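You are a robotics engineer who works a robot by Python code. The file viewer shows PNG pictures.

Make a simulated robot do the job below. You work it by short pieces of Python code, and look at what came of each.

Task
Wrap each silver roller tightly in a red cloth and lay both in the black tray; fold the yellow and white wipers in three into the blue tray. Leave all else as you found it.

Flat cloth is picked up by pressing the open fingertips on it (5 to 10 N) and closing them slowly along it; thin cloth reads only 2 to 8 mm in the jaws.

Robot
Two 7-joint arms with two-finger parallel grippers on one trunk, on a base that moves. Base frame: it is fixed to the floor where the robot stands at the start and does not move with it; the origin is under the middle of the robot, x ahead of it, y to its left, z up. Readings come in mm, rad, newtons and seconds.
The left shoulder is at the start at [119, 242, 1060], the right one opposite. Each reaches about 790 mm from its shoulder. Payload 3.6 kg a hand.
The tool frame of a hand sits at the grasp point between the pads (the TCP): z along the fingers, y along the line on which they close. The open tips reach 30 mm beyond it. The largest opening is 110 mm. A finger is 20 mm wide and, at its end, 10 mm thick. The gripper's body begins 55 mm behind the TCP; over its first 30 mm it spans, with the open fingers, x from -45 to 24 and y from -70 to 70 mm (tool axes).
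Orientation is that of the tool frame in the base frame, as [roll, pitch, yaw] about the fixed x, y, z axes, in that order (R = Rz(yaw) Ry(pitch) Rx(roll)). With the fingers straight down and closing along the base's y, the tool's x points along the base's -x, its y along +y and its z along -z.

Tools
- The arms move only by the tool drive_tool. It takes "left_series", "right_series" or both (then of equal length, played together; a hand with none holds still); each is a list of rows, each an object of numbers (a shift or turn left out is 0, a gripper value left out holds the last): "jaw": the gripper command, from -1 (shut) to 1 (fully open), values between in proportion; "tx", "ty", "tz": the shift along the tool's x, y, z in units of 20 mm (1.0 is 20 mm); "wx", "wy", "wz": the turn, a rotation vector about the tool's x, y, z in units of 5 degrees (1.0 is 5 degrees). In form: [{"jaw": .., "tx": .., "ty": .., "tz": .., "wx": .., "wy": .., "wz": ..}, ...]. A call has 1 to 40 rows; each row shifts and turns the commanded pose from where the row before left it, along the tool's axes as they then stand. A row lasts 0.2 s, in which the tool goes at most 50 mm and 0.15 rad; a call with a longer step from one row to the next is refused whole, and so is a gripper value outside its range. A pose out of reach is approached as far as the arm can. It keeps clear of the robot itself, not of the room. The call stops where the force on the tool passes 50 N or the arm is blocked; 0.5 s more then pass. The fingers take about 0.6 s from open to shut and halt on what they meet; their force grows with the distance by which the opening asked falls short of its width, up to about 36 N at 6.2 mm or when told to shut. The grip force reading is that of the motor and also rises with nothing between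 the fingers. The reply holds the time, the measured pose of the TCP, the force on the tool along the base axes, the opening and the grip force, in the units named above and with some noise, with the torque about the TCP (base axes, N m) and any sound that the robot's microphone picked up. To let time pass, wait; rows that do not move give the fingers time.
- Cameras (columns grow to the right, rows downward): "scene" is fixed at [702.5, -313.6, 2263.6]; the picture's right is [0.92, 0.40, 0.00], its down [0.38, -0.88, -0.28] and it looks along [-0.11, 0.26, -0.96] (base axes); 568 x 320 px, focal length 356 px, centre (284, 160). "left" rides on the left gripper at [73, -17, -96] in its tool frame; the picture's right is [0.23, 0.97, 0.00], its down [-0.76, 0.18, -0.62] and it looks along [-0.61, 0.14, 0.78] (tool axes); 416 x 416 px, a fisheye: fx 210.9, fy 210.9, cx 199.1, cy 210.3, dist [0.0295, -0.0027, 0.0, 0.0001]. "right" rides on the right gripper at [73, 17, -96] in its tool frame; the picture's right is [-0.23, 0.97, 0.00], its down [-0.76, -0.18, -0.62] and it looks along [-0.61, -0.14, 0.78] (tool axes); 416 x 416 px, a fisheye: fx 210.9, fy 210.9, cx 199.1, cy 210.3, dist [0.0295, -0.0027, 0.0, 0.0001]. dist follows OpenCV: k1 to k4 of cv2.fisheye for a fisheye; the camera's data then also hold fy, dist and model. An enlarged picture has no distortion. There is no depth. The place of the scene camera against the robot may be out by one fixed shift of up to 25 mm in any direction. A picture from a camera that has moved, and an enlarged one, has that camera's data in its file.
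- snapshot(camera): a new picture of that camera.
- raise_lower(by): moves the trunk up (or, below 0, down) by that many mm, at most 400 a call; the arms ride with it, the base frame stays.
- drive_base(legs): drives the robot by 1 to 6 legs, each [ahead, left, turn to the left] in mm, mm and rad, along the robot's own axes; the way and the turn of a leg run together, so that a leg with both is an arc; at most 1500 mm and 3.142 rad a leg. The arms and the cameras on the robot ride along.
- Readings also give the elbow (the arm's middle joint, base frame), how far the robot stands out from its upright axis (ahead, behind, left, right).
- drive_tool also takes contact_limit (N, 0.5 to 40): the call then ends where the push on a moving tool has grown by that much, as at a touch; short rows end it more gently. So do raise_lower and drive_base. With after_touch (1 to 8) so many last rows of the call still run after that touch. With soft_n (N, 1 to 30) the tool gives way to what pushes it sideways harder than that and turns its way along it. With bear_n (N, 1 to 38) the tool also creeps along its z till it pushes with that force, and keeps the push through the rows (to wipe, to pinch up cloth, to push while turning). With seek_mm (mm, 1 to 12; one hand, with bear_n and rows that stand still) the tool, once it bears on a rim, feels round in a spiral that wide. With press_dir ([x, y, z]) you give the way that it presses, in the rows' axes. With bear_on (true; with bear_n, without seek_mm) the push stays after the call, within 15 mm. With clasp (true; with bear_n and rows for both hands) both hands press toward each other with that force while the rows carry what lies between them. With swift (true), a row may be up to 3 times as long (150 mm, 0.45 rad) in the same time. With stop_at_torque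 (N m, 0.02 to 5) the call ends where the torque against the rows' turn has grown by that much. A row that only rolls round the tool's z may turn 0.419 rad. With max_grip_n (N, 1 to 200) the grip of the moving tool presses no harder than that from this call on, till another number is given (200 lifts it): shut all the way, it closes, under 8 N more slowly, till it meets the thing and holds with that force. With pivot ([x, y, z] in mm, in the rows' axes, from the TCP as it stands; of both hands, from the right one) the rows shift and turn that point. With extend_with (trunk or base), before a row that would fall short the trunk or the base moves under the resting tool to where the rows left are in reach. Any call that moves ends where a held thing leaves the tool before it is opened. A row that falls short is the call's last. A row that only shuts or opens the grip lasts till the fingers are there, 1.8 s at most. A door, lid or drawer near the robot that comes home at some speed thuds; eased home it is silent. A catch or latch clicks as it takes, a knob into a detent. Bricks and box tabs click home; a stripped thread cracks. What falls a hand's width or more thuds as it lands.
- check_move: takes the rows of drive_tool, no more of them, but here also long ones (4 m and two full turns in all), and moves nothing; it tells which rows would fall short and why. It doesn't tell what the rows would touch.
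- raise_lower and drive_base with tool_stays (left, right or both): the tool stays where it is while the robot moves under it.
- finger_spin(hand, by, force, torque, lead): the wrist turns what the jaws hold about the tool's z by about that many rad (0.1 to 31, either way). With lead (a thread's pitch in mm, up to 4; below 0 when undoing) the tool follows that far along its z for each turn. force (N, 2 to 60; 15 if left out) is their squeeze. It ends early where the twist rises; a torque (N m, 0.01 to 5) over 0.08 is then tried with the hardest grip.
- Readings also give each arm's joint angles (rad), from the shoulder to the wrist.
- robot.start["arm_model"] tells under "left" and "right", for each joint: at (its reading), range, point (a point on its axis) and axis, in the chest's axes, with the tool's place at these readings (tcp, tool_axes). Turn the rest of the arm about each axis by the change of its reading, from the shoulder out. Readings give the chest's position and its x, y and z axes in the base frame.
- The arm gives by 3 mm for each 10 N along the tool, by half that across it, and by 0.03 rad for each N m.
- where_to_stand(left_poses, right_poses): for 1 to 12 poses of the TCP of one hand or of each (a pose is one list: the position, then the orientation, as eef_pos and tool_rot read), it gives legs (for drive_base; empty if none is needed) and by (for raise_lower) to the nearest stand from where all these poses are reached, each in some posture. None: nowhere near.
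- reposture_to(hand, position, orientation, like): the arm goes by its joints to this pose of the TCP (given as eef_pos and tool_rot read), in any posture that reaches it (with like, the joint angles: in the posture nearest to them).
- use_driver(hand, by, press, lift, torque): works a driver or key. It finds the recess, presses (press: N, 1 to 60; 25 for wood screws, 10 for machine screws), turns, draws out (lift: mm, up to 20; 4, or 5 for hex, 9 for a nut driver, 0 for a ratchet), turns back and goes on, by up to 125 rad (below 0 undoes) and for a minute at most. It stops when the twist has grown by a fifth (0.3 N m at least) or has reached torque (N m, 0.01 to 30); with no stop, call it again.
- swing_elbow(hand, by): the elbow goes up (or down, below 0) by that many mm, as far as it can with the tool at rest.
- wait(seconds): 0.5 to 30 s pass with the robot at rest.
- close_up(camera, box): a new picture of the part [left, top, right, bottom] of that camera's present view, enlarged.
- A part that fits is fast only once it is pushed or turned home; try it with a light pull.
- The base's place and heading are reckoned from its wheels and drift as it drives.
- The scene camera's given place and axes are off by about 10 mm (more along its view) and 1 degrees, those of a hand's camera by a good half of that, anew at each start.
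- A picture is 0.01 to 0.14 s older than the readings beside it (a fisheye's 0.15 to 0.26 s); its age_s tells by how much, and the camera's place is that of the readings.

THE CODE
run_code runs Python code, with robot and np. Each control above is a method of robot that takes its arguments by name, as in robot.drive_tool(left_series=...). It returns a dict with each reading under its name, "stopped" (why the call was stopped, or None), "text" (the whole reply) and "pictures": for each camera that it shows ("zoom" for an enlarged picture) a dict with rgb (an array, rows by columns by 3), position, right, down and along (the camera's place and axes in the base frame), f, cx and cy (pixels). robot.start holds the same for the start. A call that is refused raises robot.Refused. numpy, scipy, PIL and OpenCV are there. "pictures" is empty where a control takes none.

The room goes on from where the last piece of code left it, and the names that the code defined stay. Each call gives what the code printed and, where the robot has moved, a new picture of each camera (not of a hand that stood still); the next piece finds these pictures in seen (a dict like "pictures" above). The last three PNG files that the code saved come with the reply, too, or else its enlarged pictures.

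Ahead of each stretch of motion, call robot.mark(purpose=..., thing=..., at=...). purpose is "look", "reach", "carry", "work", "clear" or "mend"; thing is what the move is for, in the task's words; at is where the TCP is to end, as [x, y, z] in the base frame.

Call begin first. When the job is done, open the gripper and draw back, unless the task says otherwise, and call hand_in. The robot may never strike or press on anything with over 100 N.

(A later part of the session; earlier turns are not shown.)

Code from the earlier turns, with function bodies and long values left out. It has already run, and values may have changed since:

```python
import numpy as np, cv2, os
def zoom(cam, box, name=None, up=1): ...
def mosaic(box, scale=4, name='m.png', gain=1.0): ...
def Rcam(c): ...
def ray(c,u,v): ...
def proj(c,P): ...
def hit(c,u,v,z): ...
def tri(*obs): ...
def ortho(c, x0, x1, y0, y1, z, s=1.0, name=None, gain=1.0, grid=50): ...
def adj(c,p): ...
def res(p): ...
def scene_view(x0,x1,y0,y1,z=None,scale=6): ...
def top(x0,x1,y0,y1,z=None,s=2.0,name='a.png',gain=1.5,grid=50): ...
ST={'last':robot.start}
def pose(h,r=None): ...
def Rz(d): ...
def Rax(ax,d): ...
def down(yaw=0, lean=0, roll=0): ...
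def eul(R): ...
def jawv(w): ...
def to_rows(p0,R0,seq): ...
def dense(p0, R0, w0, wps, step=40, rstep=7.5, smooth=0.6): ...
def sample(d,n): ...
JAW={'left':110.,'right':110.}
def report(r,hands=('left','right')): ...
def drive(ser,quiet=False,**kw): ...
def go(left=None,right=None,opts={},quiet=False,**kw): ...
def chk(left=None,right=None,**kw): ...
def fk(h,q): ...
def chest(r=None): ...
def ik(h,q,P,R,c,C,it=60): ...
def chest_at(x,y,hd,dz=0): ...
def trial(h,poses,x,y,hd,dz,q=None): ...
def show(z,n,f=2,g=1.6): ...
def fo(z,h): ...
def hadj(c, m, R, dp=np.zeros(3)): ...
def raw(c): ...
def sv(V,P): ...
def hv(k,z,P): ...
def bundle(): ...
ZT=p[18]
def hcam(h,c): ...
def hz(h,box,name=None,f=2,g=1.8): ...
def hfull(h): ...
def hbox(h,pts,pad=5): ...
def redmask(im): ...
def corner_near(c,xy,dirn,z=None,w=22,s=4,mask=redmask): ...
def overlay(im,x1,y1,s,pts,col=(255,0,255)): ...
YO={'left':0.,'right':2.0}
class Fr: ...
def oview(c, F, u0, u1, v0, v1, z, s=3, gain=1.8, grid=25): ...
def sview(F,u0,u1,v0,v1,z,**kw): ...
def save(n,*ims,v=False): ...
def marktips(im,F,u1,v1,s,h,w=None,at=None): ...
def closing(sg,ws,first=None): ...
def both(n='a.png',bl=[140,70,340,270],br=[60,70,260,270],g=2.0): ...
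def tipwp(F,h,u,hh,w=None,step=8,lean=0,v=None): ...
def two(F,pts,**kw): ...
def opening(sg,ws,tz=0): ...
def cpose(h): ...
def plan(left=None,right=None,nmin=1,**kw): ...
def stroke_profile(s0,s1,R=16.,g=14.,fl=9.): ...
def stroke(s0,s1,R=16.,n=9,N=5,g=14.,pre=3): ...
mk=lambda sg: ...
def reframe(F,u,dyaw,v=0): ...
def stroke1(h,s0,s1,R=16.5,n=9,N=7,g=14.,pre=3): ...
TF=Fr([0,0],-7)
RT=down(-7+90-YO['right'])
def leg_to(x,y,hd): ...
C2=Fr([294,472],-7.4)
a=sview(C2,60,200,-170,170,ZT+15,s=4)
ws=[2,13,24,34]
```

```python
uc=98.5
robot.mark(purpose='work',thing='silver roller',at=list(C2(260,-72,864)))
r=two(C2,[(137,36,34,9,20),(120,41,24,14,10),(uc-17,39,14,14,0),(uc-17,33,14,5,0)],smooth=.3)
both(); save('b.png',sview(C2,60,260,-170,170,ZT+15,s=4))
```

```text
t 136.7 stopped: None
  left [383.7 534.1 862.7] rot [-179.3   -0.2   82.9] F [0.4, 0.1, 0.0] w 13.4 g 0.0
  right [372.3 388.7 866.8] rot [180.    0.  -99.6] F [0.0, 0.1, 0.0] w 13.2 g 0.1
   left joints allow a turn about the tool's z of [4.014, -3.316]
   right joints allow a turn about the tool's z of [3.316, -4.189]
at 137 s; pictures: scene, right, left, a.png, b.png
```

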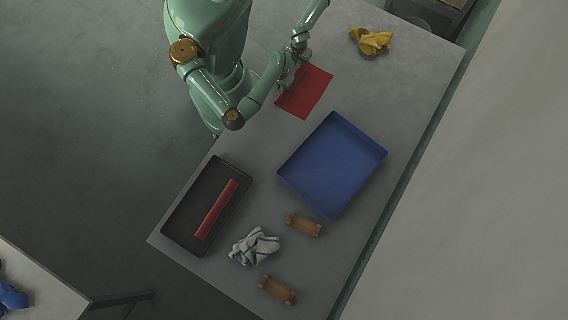

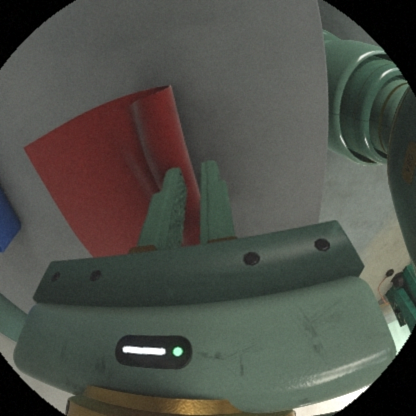

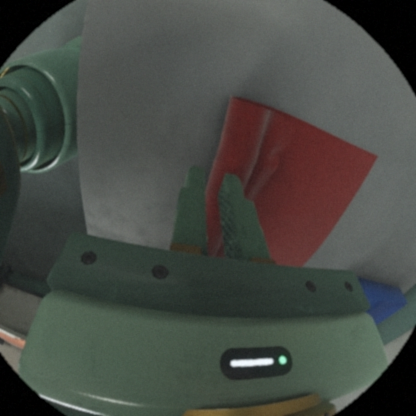

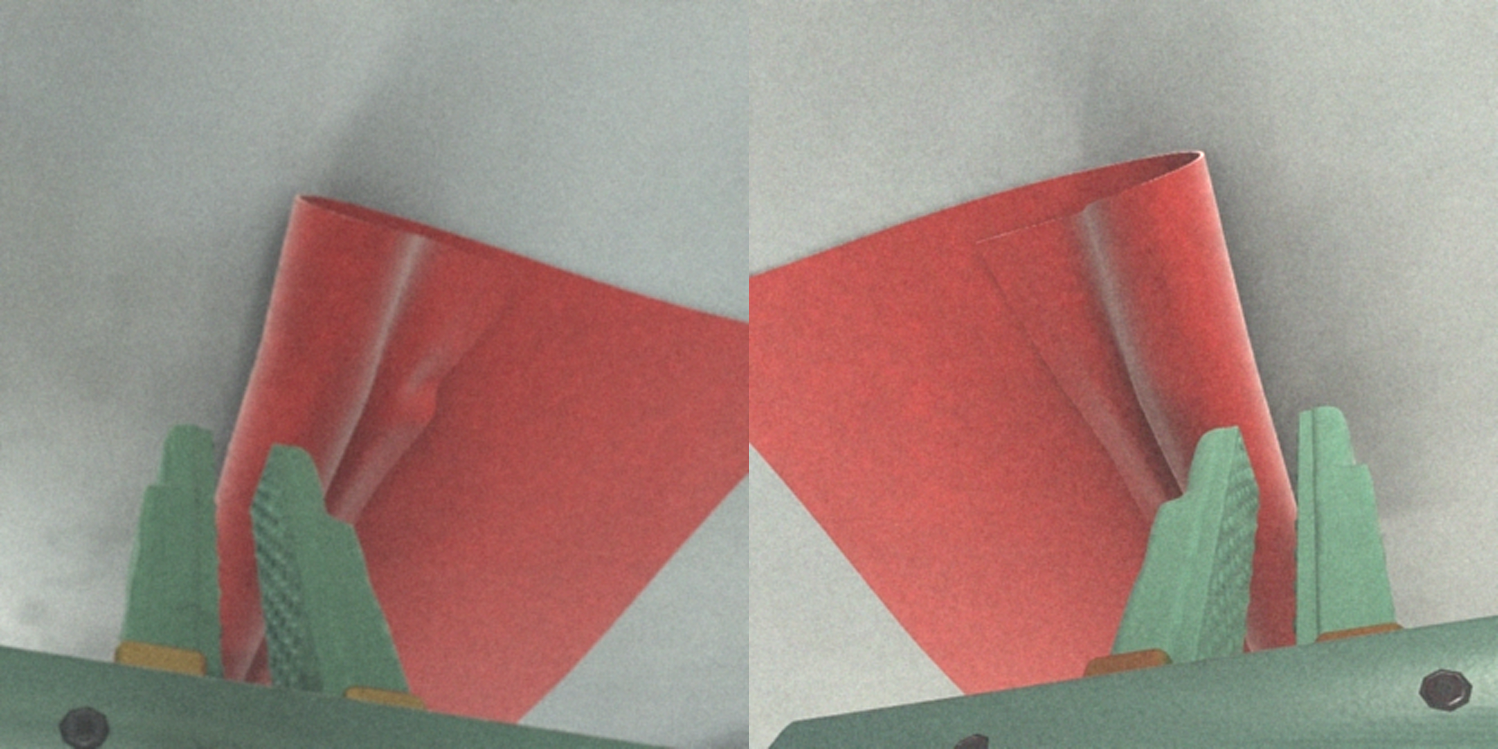

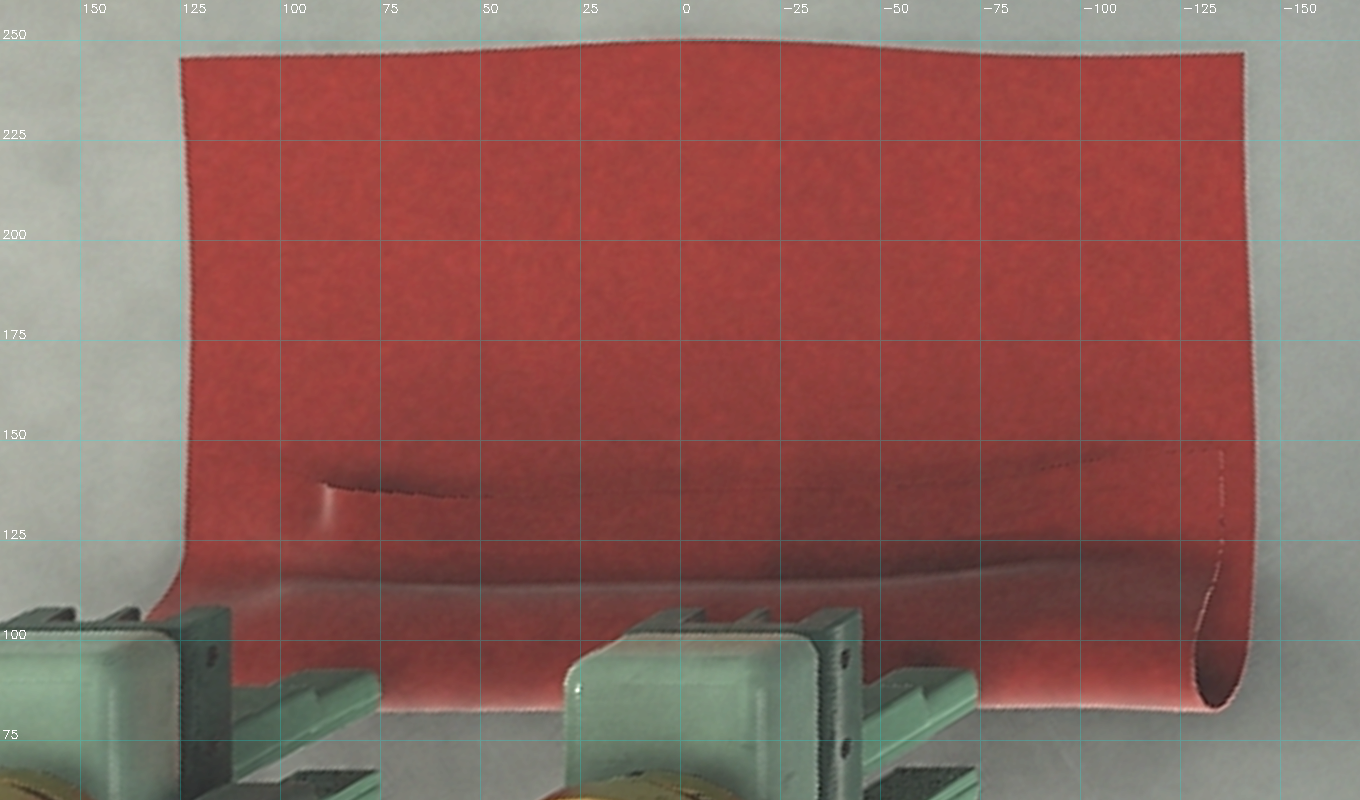

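```python
uc+=stroke(17,-22,R=15,N=5,n=10)
a=sview(C2,90,260,-170,170,ZT+15,s=4)
r=two(C2,[(uc+23,38,None,8),(uc-17,40,None,14),(uc-17,34,None,5)],smooth=.3)
both(bl=[120,70,320,270],br=[80,70,280,270])
save('b.png',a,sview(C2,90,260,-170,170,ZT+15,s=4),v=True); print(uc)
```

```text
t 139.9 stopped: None
  left [461.7 523.3 857.3] rot [-179.1   -0.1   82.9] F [0.6, 0.2, 5.8] w 13.4 g 0.1
  right [450.  376.4 864.6] rot [179.8   0.2 -99.6] F [0.3, 0.1, 5.6] w 13.2 g 0.1
   left joints allow a turn about the tool's z of [3.84, -3.316]
   right joints allow a turn about the tool's z of [3.316, -3.84]
roll travel 39.7 hand 78.7
t 141.6 stopped: None
  left [423.2 528.9 863.5] rot [-179.1   -0.1   82.4] F [0.3, 0.0, 0.2] w 13.4 g 0.1
  right [411.8 383.5 866.4] rot [-179.9   -0.2  -99.1] F [0.0, 0.2, -0.1] w 13.2 g 0.1
   left joints allow a turn about the tool's z of [4.014, -3.316]
   right joints allow a turn about the tool's z of [3.316, -4.014]
138.24345357902706
at 142 s; pictures: scene, right, left, a.png, b.png
```

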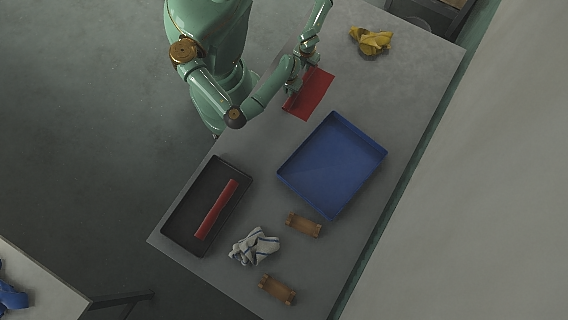

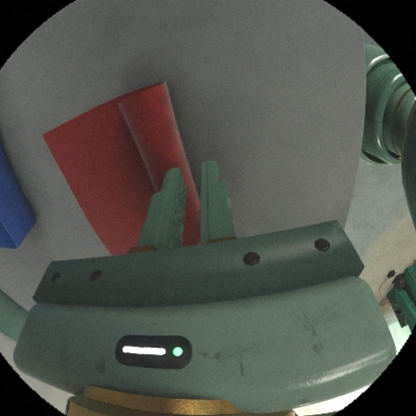

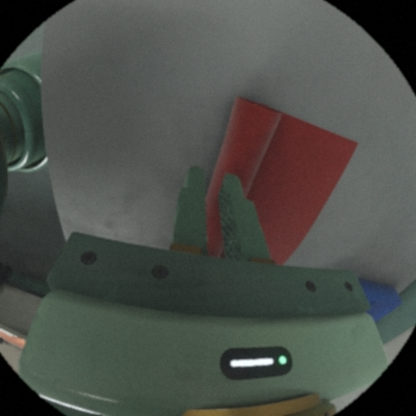

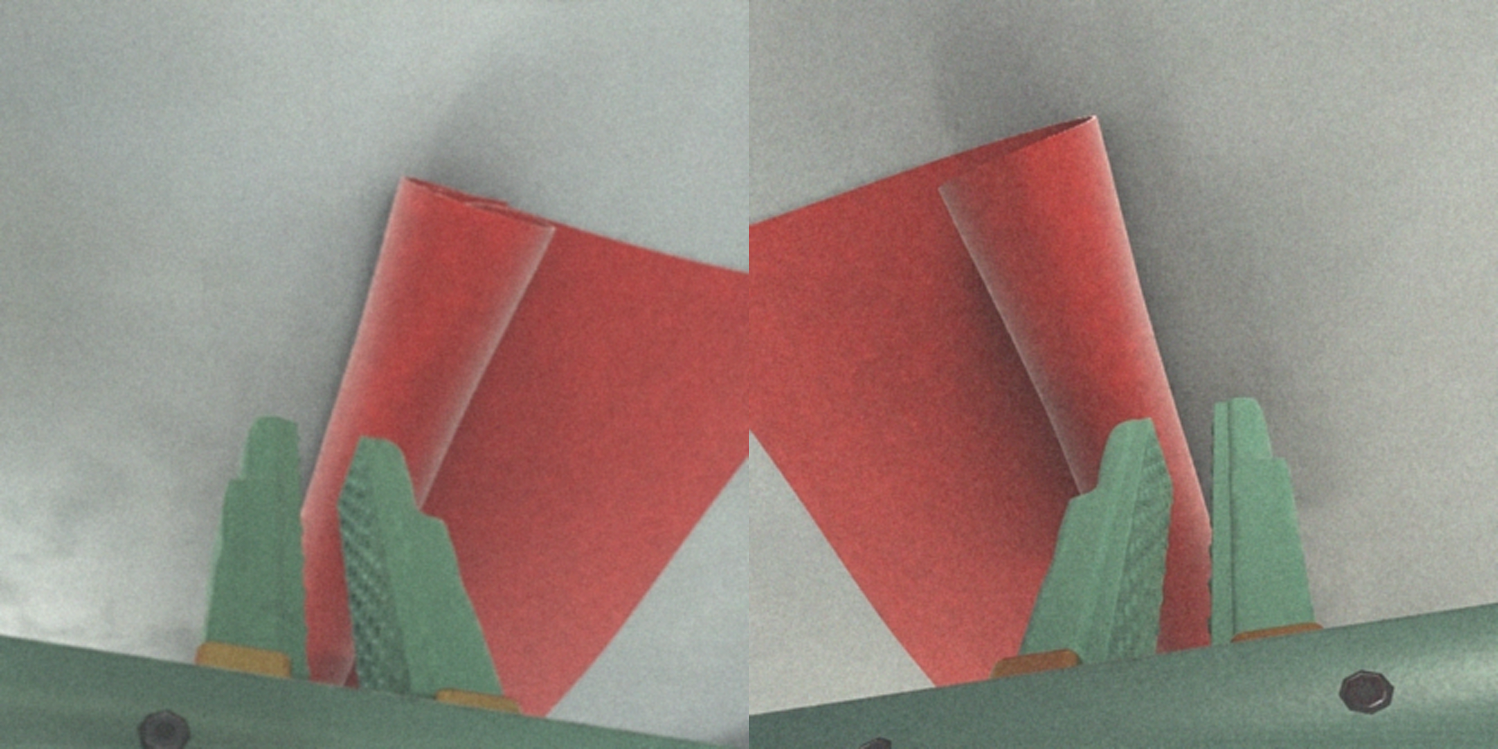

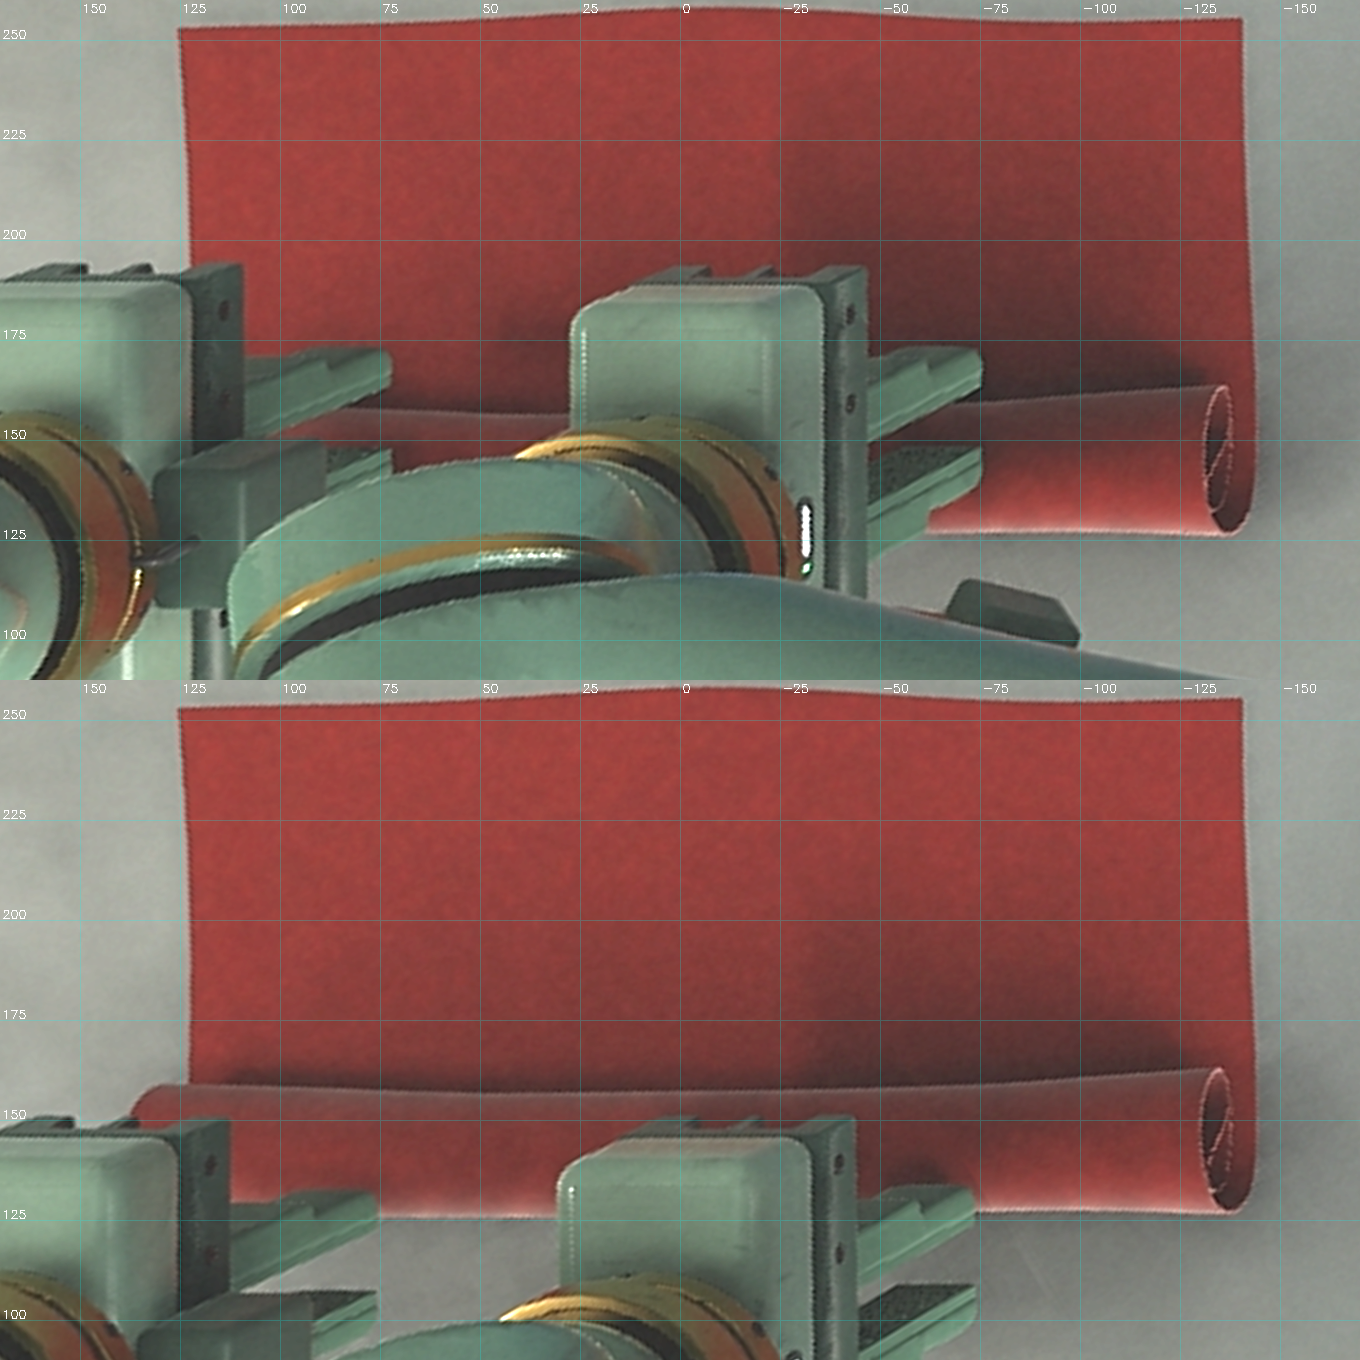

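```python
uc=141.7+stroke(20.5,-21,R=15,N=6,n=10)
r=two(C2,[(uc+22,38,None,8),(uc-17,40,None,14),(uc-17,34,None,5)],smooth=.3)
save('b.png',sview(C2,130,280,-170,170,ZT+15,s=4),v=True); print(uc)
```

```text
t 144.7 stopped: None
  left [505.7 517.8 857.1] rot [-179.2   -0.1   82.4] F [1.1, 0.6, 5.6] w 13.4 g 0.1
  right [494.  370.9 864.7] rot [-179.9    0.   -99. ] F [-0.3, 0.9, 5.8] w 13.2 g 0.0
   left joints allow a turn about the tool's z of [3.665, -3.491]
   right joints allow a turn about the tool's z of [3.491, -3.665]
roll travel 42.2 hand 83.7
t 146.2 stopped: None
  left [469.4 523.  863.1] rot [-179.4   -0.1   82.4] F [0.2, 0.0, 0.2] w 13.4 g 0.1
  right [458.  377.3 866.5] rot [179.9  -0.2 -99.6] F [0.1, 0.2, -0.1] w 13.2 g 0.0
   left joints allow a turn about the tool's z of [3.84, -3.491]
   right joints allow a turn about the tool's z of [3.316, -3.84]
183.9342139617267
at 146 s; pictures: scene, right, left, b.png
```

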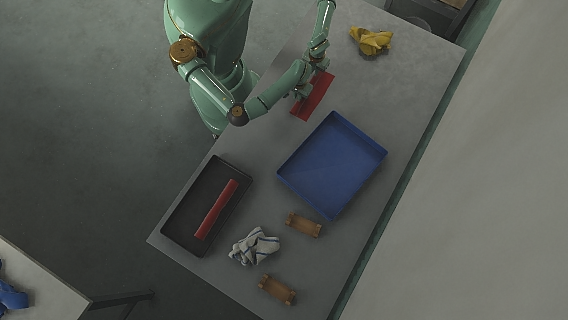

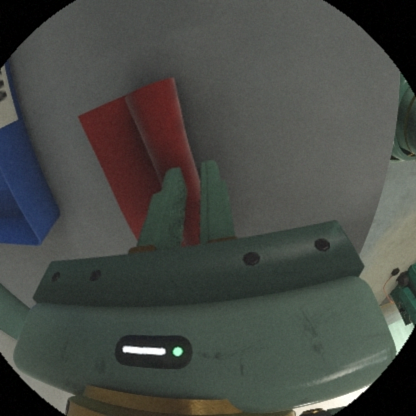

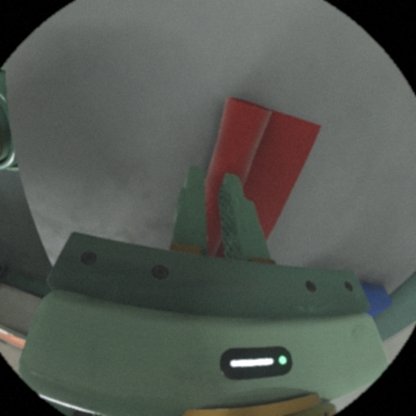

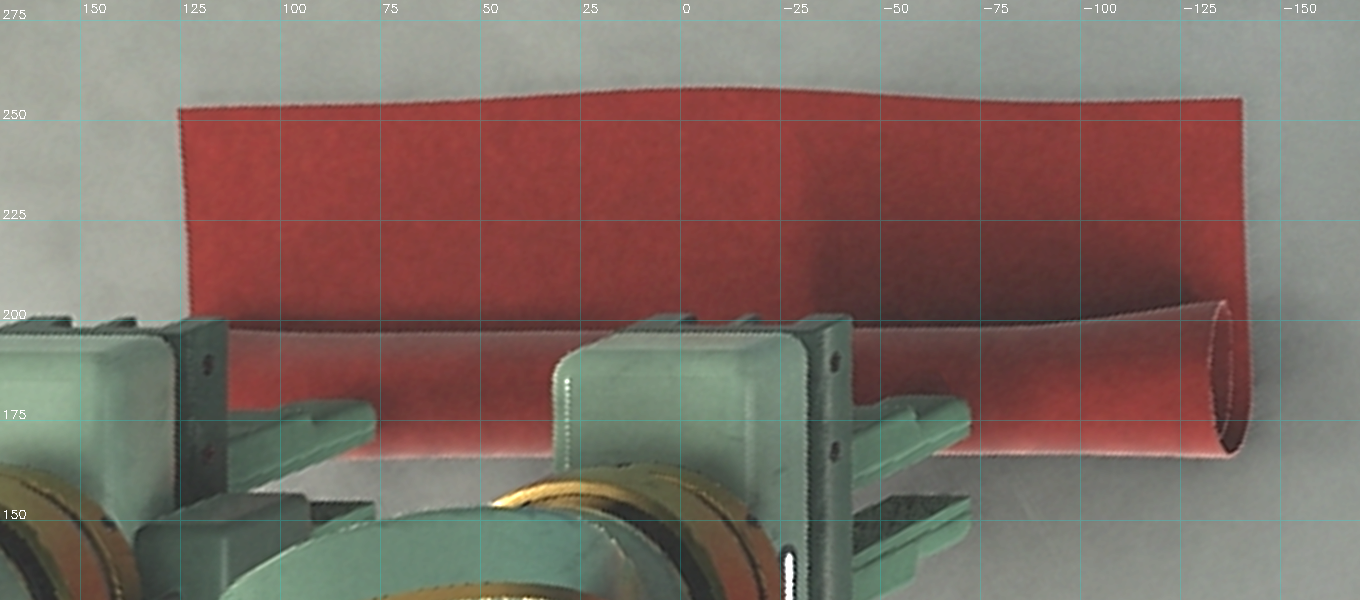

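```python
uc=182.+stroke(15,-22,R=15.5,N=6,n=9)
r=two(C2,[(uc+23,38,None,8),(uc-15,40,None,14),(uc-15,34,None,5)],smooth=.3)
save('b.png',sview(C2,160,290,-170,170,ZT+15,s=4),v=True); print(uc)
```

```text
t 149.1 stopped: None
  left [542.  513.6 856. ] rot [-179.1    0.    82.4] F [0.9, -0.1, 5.1] w 13.4 g 0.1
  right [530.5 366.3 863.8] rot [-179.8    0.   -99.7] F [0.6, 1.0, 6.0] w 13.2 g 0.0
   left joints allow a turn about the tool's z of [3.491, -3.491]
   right joints allow a turn about the tool's z of [3.491, -3.491]
roll travel 37.7 hand 74.7
t 150.7 stopped: None
  left [506.3 518.9 863.4] rot [-179.4    0.3   82.9] F [0.3, -0.1, 0.2] w 13.4 g 0.1
  right [495.2 372.3 865.8] rot [179.9  -0.4 -99.2] F [-0.1, 0.1, -0.1] w 13.2 g 0.0
   left joints allow a turn about the tool's z of [3.665, -3.491]
   right joints allow a turn about the tool's z of [3.491, -3.665]
219.69062980183517
at 151 s; pictures: scene, right, left, b.png
```

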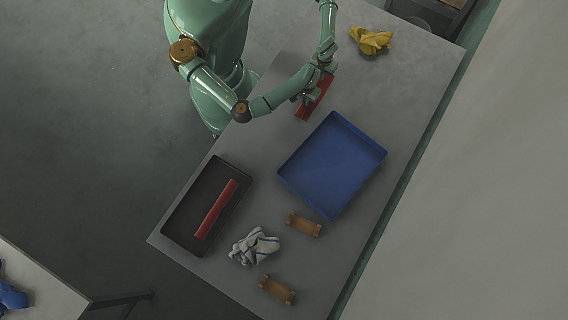

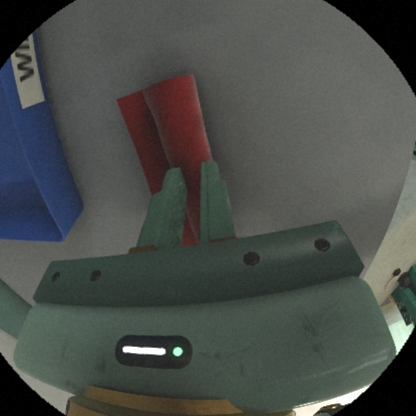

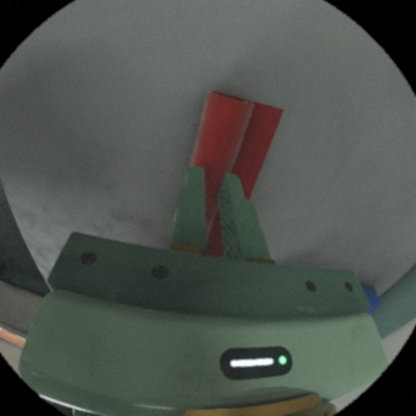

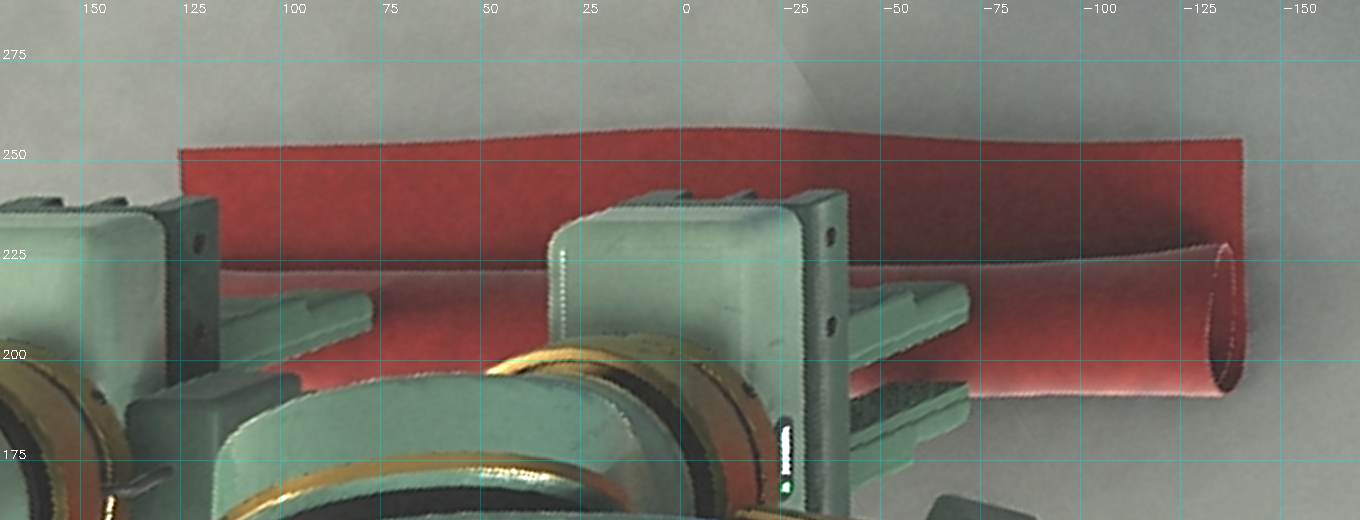

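```python
uc=207.3
r=two(C2,[(196,36,None,8),(uc-20,33,None,6)],smooth=.3,quiet=True)
uc+=stroke(20,-22,R=15.5,N=6,n=10); print(uc)
robot.mark(purpose='reach',thing='wrapped roller',at=list(C2(uc+7,1,839)))
L=[tipwp(C2,'left',uc+22,48,14,8),tipwp(C2,'left',uc,95,14,35,0,190),tipwp(C2,'left',uc-60,140,14,35,0,260)]
Rr=[tipwp(C2,'right',uc+22,42,14,5),tipwp(C2,'right',uc+10,52,35,20,0,-40),tipwp(C2,'right',uc,44,54,20,0,0)]
r=go(left=L,right=Rr)
save('b.png',sview(C2,180,300,-170,170,ZT+15,s=4))
a=oview(hz('right',[80,10,300,260]),C2,190,310,-150,60,ZT+17,4,2.0,10); marktips(a,C2,310,60,4,'right'); save('a.png',a)
```

```text
t 154.9 stopped: None
  left [572.2 508.3 855.8] rot [-179.    -0.1   82.4] F [1.1, 0.4, 4.5] w 13.4 g 0.1
  right [561.1 362.7 863.8] rot [179.9   0.2 -99.7] F [0.7, 1.0, 4.1] w 13.2 g 0.1
   left joints allow a turn about the tool's z of [3.142, -3.491]
   right joints allow a turn about the tool's z of [3.491, -3.142]
roll travel 42.7 hand 84.7
250.03520385066383
t 157.3 stopped: None
  left [514.6 705.8 968.7] rot [-179.6   -0.1   82.4] F [0.5, -0.1, -0.1] w 13.4 g 0.0
  right [548.9 439.  875.7] rot [-179.7   -0.1  -99.3] F [-0.1, 0.0, -0.1] w 54.4 g 0.0
   left joints allow a turn about the tool's z of [3.491, -3.491]
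   right joints allow a turn about the tool's z of [3.316, -3.316]
at 157 s; pictures: scene, right, left, b.png, a.png
```

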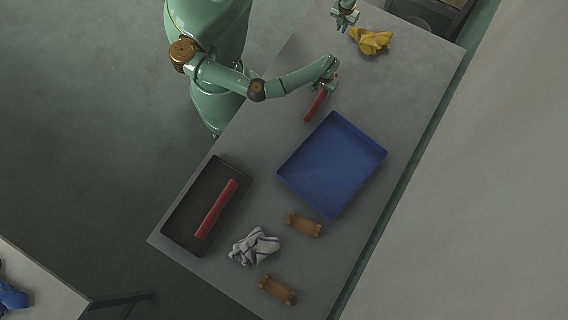

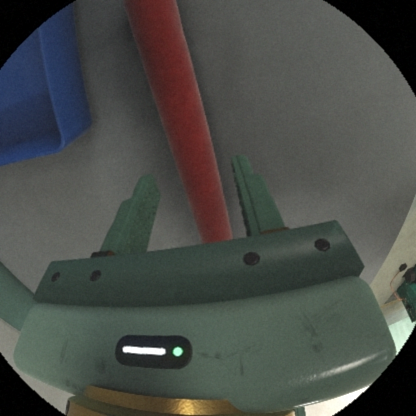

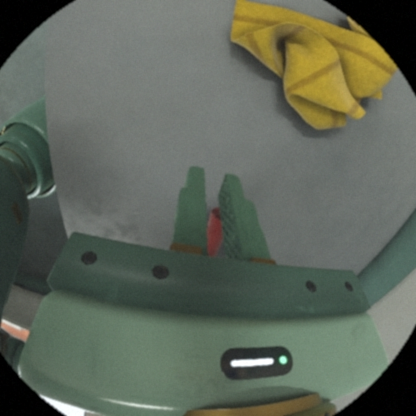

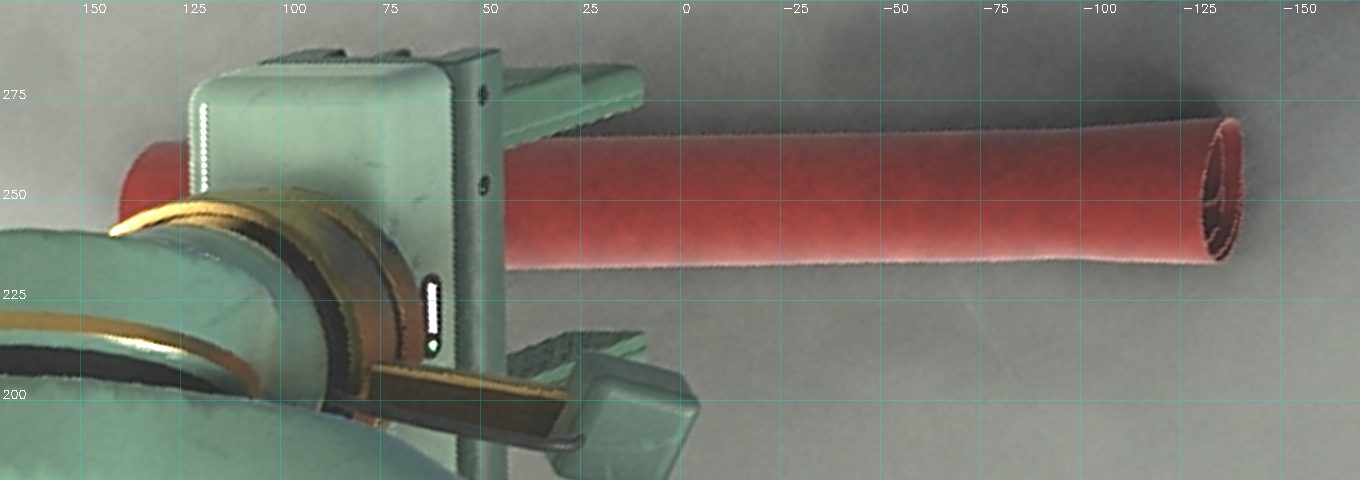

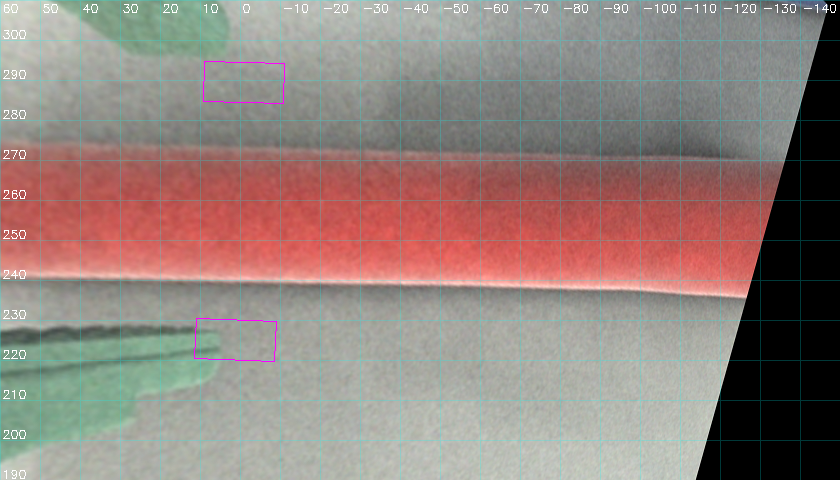

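```python
print(ST['last']['time_s'],pose('right')[0],JAW)
Y_a=hz('left',[220,0,410,140],'a.png',g=1.5)
RG=down(C2.yaw+90-YO['right']+0.6)
r=go(right=[(C2(256.3,1,839),RG,50,14)],quiet=True)
r=drive({'right_series':[dict(jaw=jawv(42)),dict(jaw=jawv(36)),dict(jaw=-1),dict()]})
```

```text
157.3 [548.9 439.  875.7] {'left': 13.999999999999998, 'right': 54.0}
t 160.1 stopped: None
  right [547.9 439.9 839.7] rot [179.7   0.  -98.8] F [1.1, 0.3, 1.6] w 30.2 g 36.5
   left_mean force [0.28, 0.0, 0.15]
   right_mean force [0.35, 0.1, 0.26]
   right joints allow a turn about the tool's z of [3.316, -3.142]
at 160 s; pictures: scene, right, a.png
```

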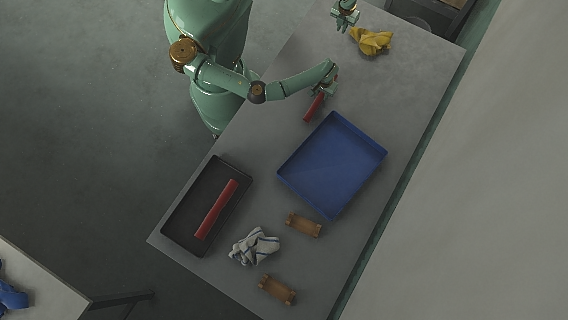

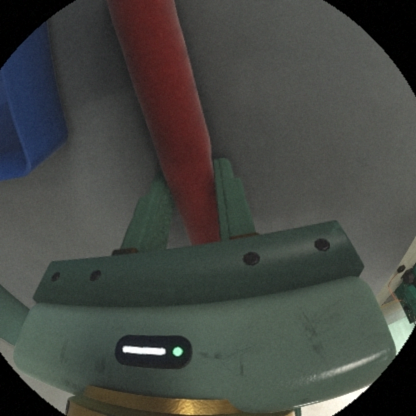

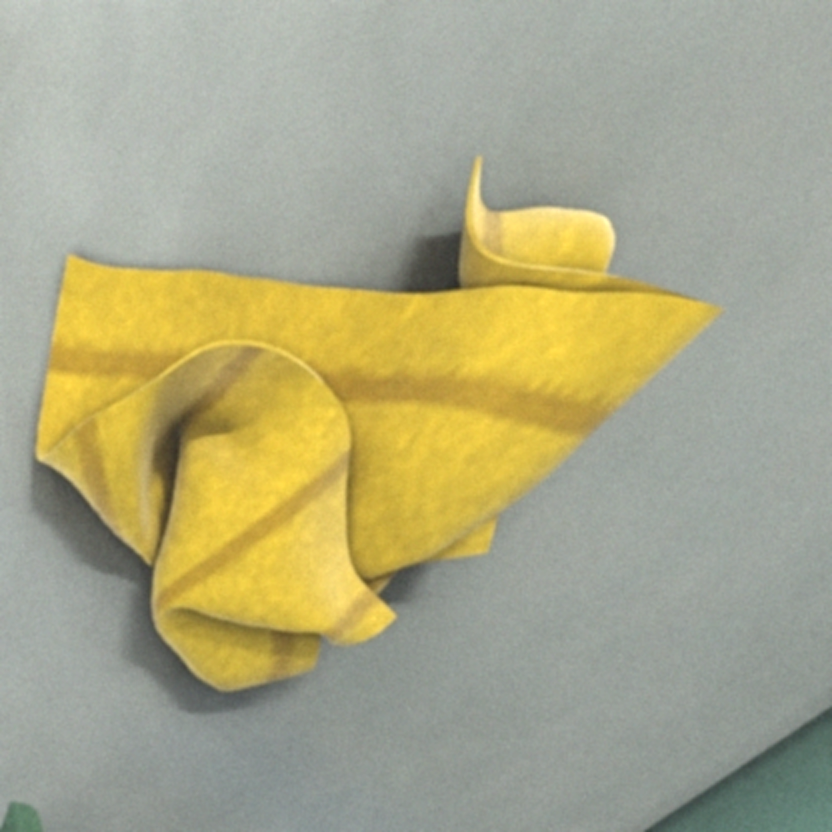

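```python
robot.mark(purpose='carry',thing='wrapped roller',at=list(TF(295,-162,845)))
P,R=pose('right')
r=go(right=[(P+[0,0,30],R,None,12),(P+[-30,-10,75],R,None,25),(C2(110,-170,925),RT,None,40)],quiet=True)
lg=leg_to(-125,185,-7); print(lg)
r=report(robot.drive_base(legs=[lg])); print(r['robot x, y, heading'])
Rr=[(TF(312,-150,915),RT,None,40),(TF(312,-162,890),RT,None,25),(TF(312,-162,864),RT,None,14)]
c=chk(right=Rr+[(TF(294,-162,843),RT,None,14)])
if 'every row' in c['text']:
    r=go(right=Rr)
    save('a.png',sview(TF,200,460,-370,50,ZT+40,s=3,gain=2.3)); hz('right',[40,0,360,260],'b.png',g=2.2)
```

```text
[-8.88672292073654, -324.6747884461976, -0.0011730476396030753]
t 165.2 stopped: None
  left [467.2 377.8 968.8] rot [-179.4   -0.2   82.3] F [0.1, -0.1, 0.3] w 13.4 g 0.1
  right [331.9 -37.6 924.5] rot [-179.9    0.   -98.9] F [-0.2, 0.2, -3.5] w 30.2 g 36.2
[-117.1, 181.1, -0.123]
9 rows: every row is in reach
t 166.9 stopped: None
  right [ 289.6 -198.6  864. ] rot [-179.9   -0.1  -98.9] F [0.0, 0.1, -3.8] w 30.2 g 35.7
   right joints allow a turn about the tool's z of [3.142, -3.491]
at 167 s; pictures: scene, right, left, a.png, b.png
```

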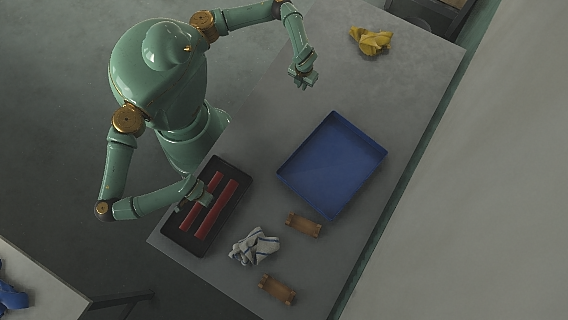

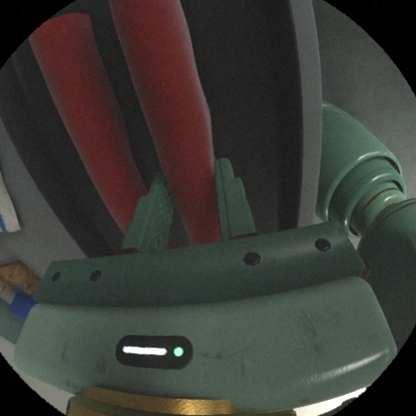

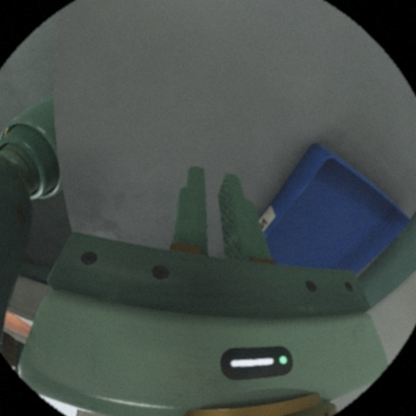

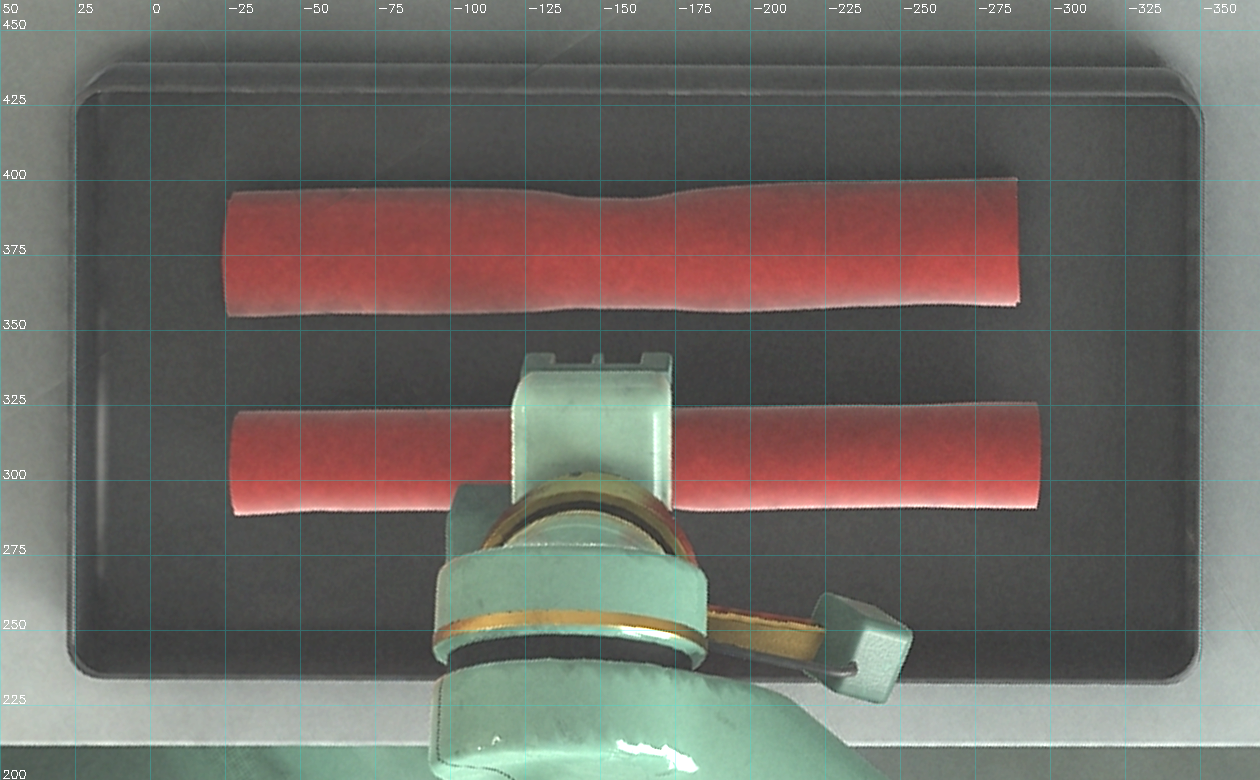

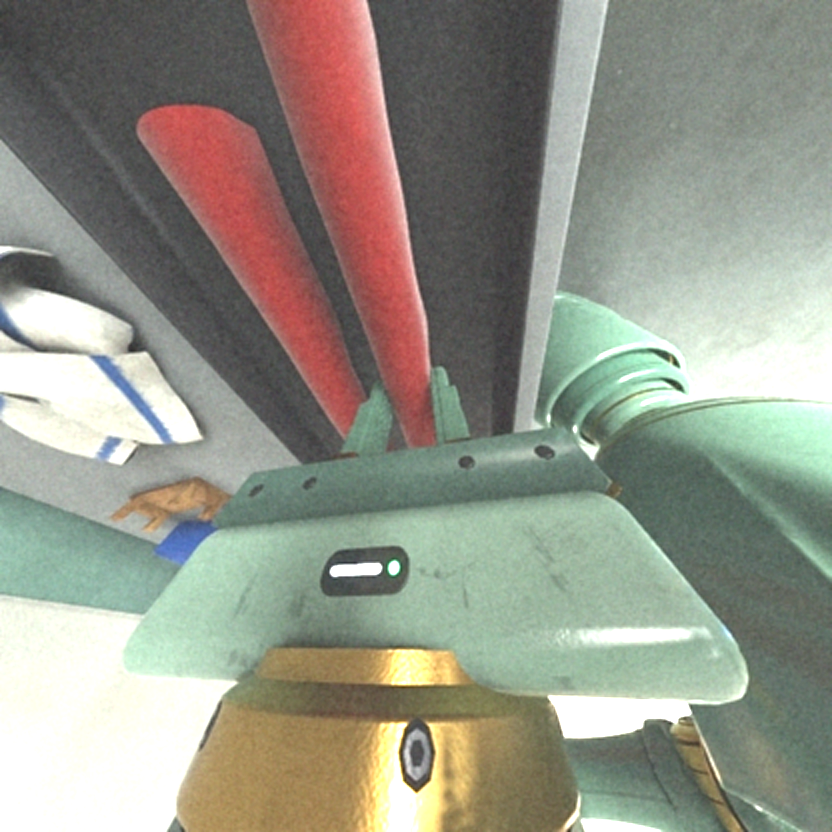

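```python
r=go(right=[(TF(309,-162,857),RT,None,5),(TF(292,-162,847),RT,None,5),(TF(287,-162,838),RT,None,2.5)],opts=dict(contact_limit=3.5),smooth=.3)
if r['stopped'] and r['right_eef_pos'][2]<849:
    r=drive({'right_series':[dict(tz=.04),dict(tz=.03),dict()]})
    robot.mark(purpose='clear',thing='wrapped roller',at=list(TF(290,-162,885)))
    JAW['right']=30.
    r=drive({'right_series':[dict(jaw=jawv(34)),dict(jaw=jawv(42)),dict(jaw=jawv(52)),dict()]},quiet=True)
    P,R=pose('right')
    robot.mark(purpose='mend',thing='wrapped roller',at=list(TF(375,-160,845)))
    r=go(right=[(P+[0,0,40],R,None,18),(TF(340,-160,896),RT,58,30),(TF(375,-160,888),RT,58,20)])
    save('a.png',sview(TF,220,440,-330,10,ZT+20,s=4,gain=2.3))
    a=oview(hz('right',[80,10,320,260]),TF,250,430,-300,-100,ZT+20,4,2.2,10); marktips(a,TF,430,-100,4,'right'); save('b.png',a)
```

```text
t 169.4 stopped: stopped in row 9 (right hand): the force on the tool changed by as much as was asked; the commanded pose now lies on the row's line, as far along as the tool got
  right [ 269.5 -196.   845.7] rot [179.9   0.1 -99. ] F [0.5, -0.2, -2.4] w 30.2 g 36.0
   right joints allow a turn about the tool's z of [2.967, -3.491]
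   stopped in row 9 (right hand) the force on the tool changed by as much as was asked; the commanded pose now lies on the row's line, as far along as the tool got
t 170.1 stopped: None
  right [ 269.5 -196.3  845.2] rot [-180.     0.1  -98.9] F [0.9, 0.6, 0.2] w 30.2 g 35.8
   right joints allow a turn about the tool's z of [2.967, -3.491]
t 173.2 stopped: None
  right [ 353.1 -205.   887.1] rot [179.9   0.  -99.2] F [0.0, 0.1, 0.0] w 58.0 g 0.0
   right joints allow a turn about the tool's z of [3.142, -3.316]
at 173 s; pictures: scene, right, a.png, b.png
```

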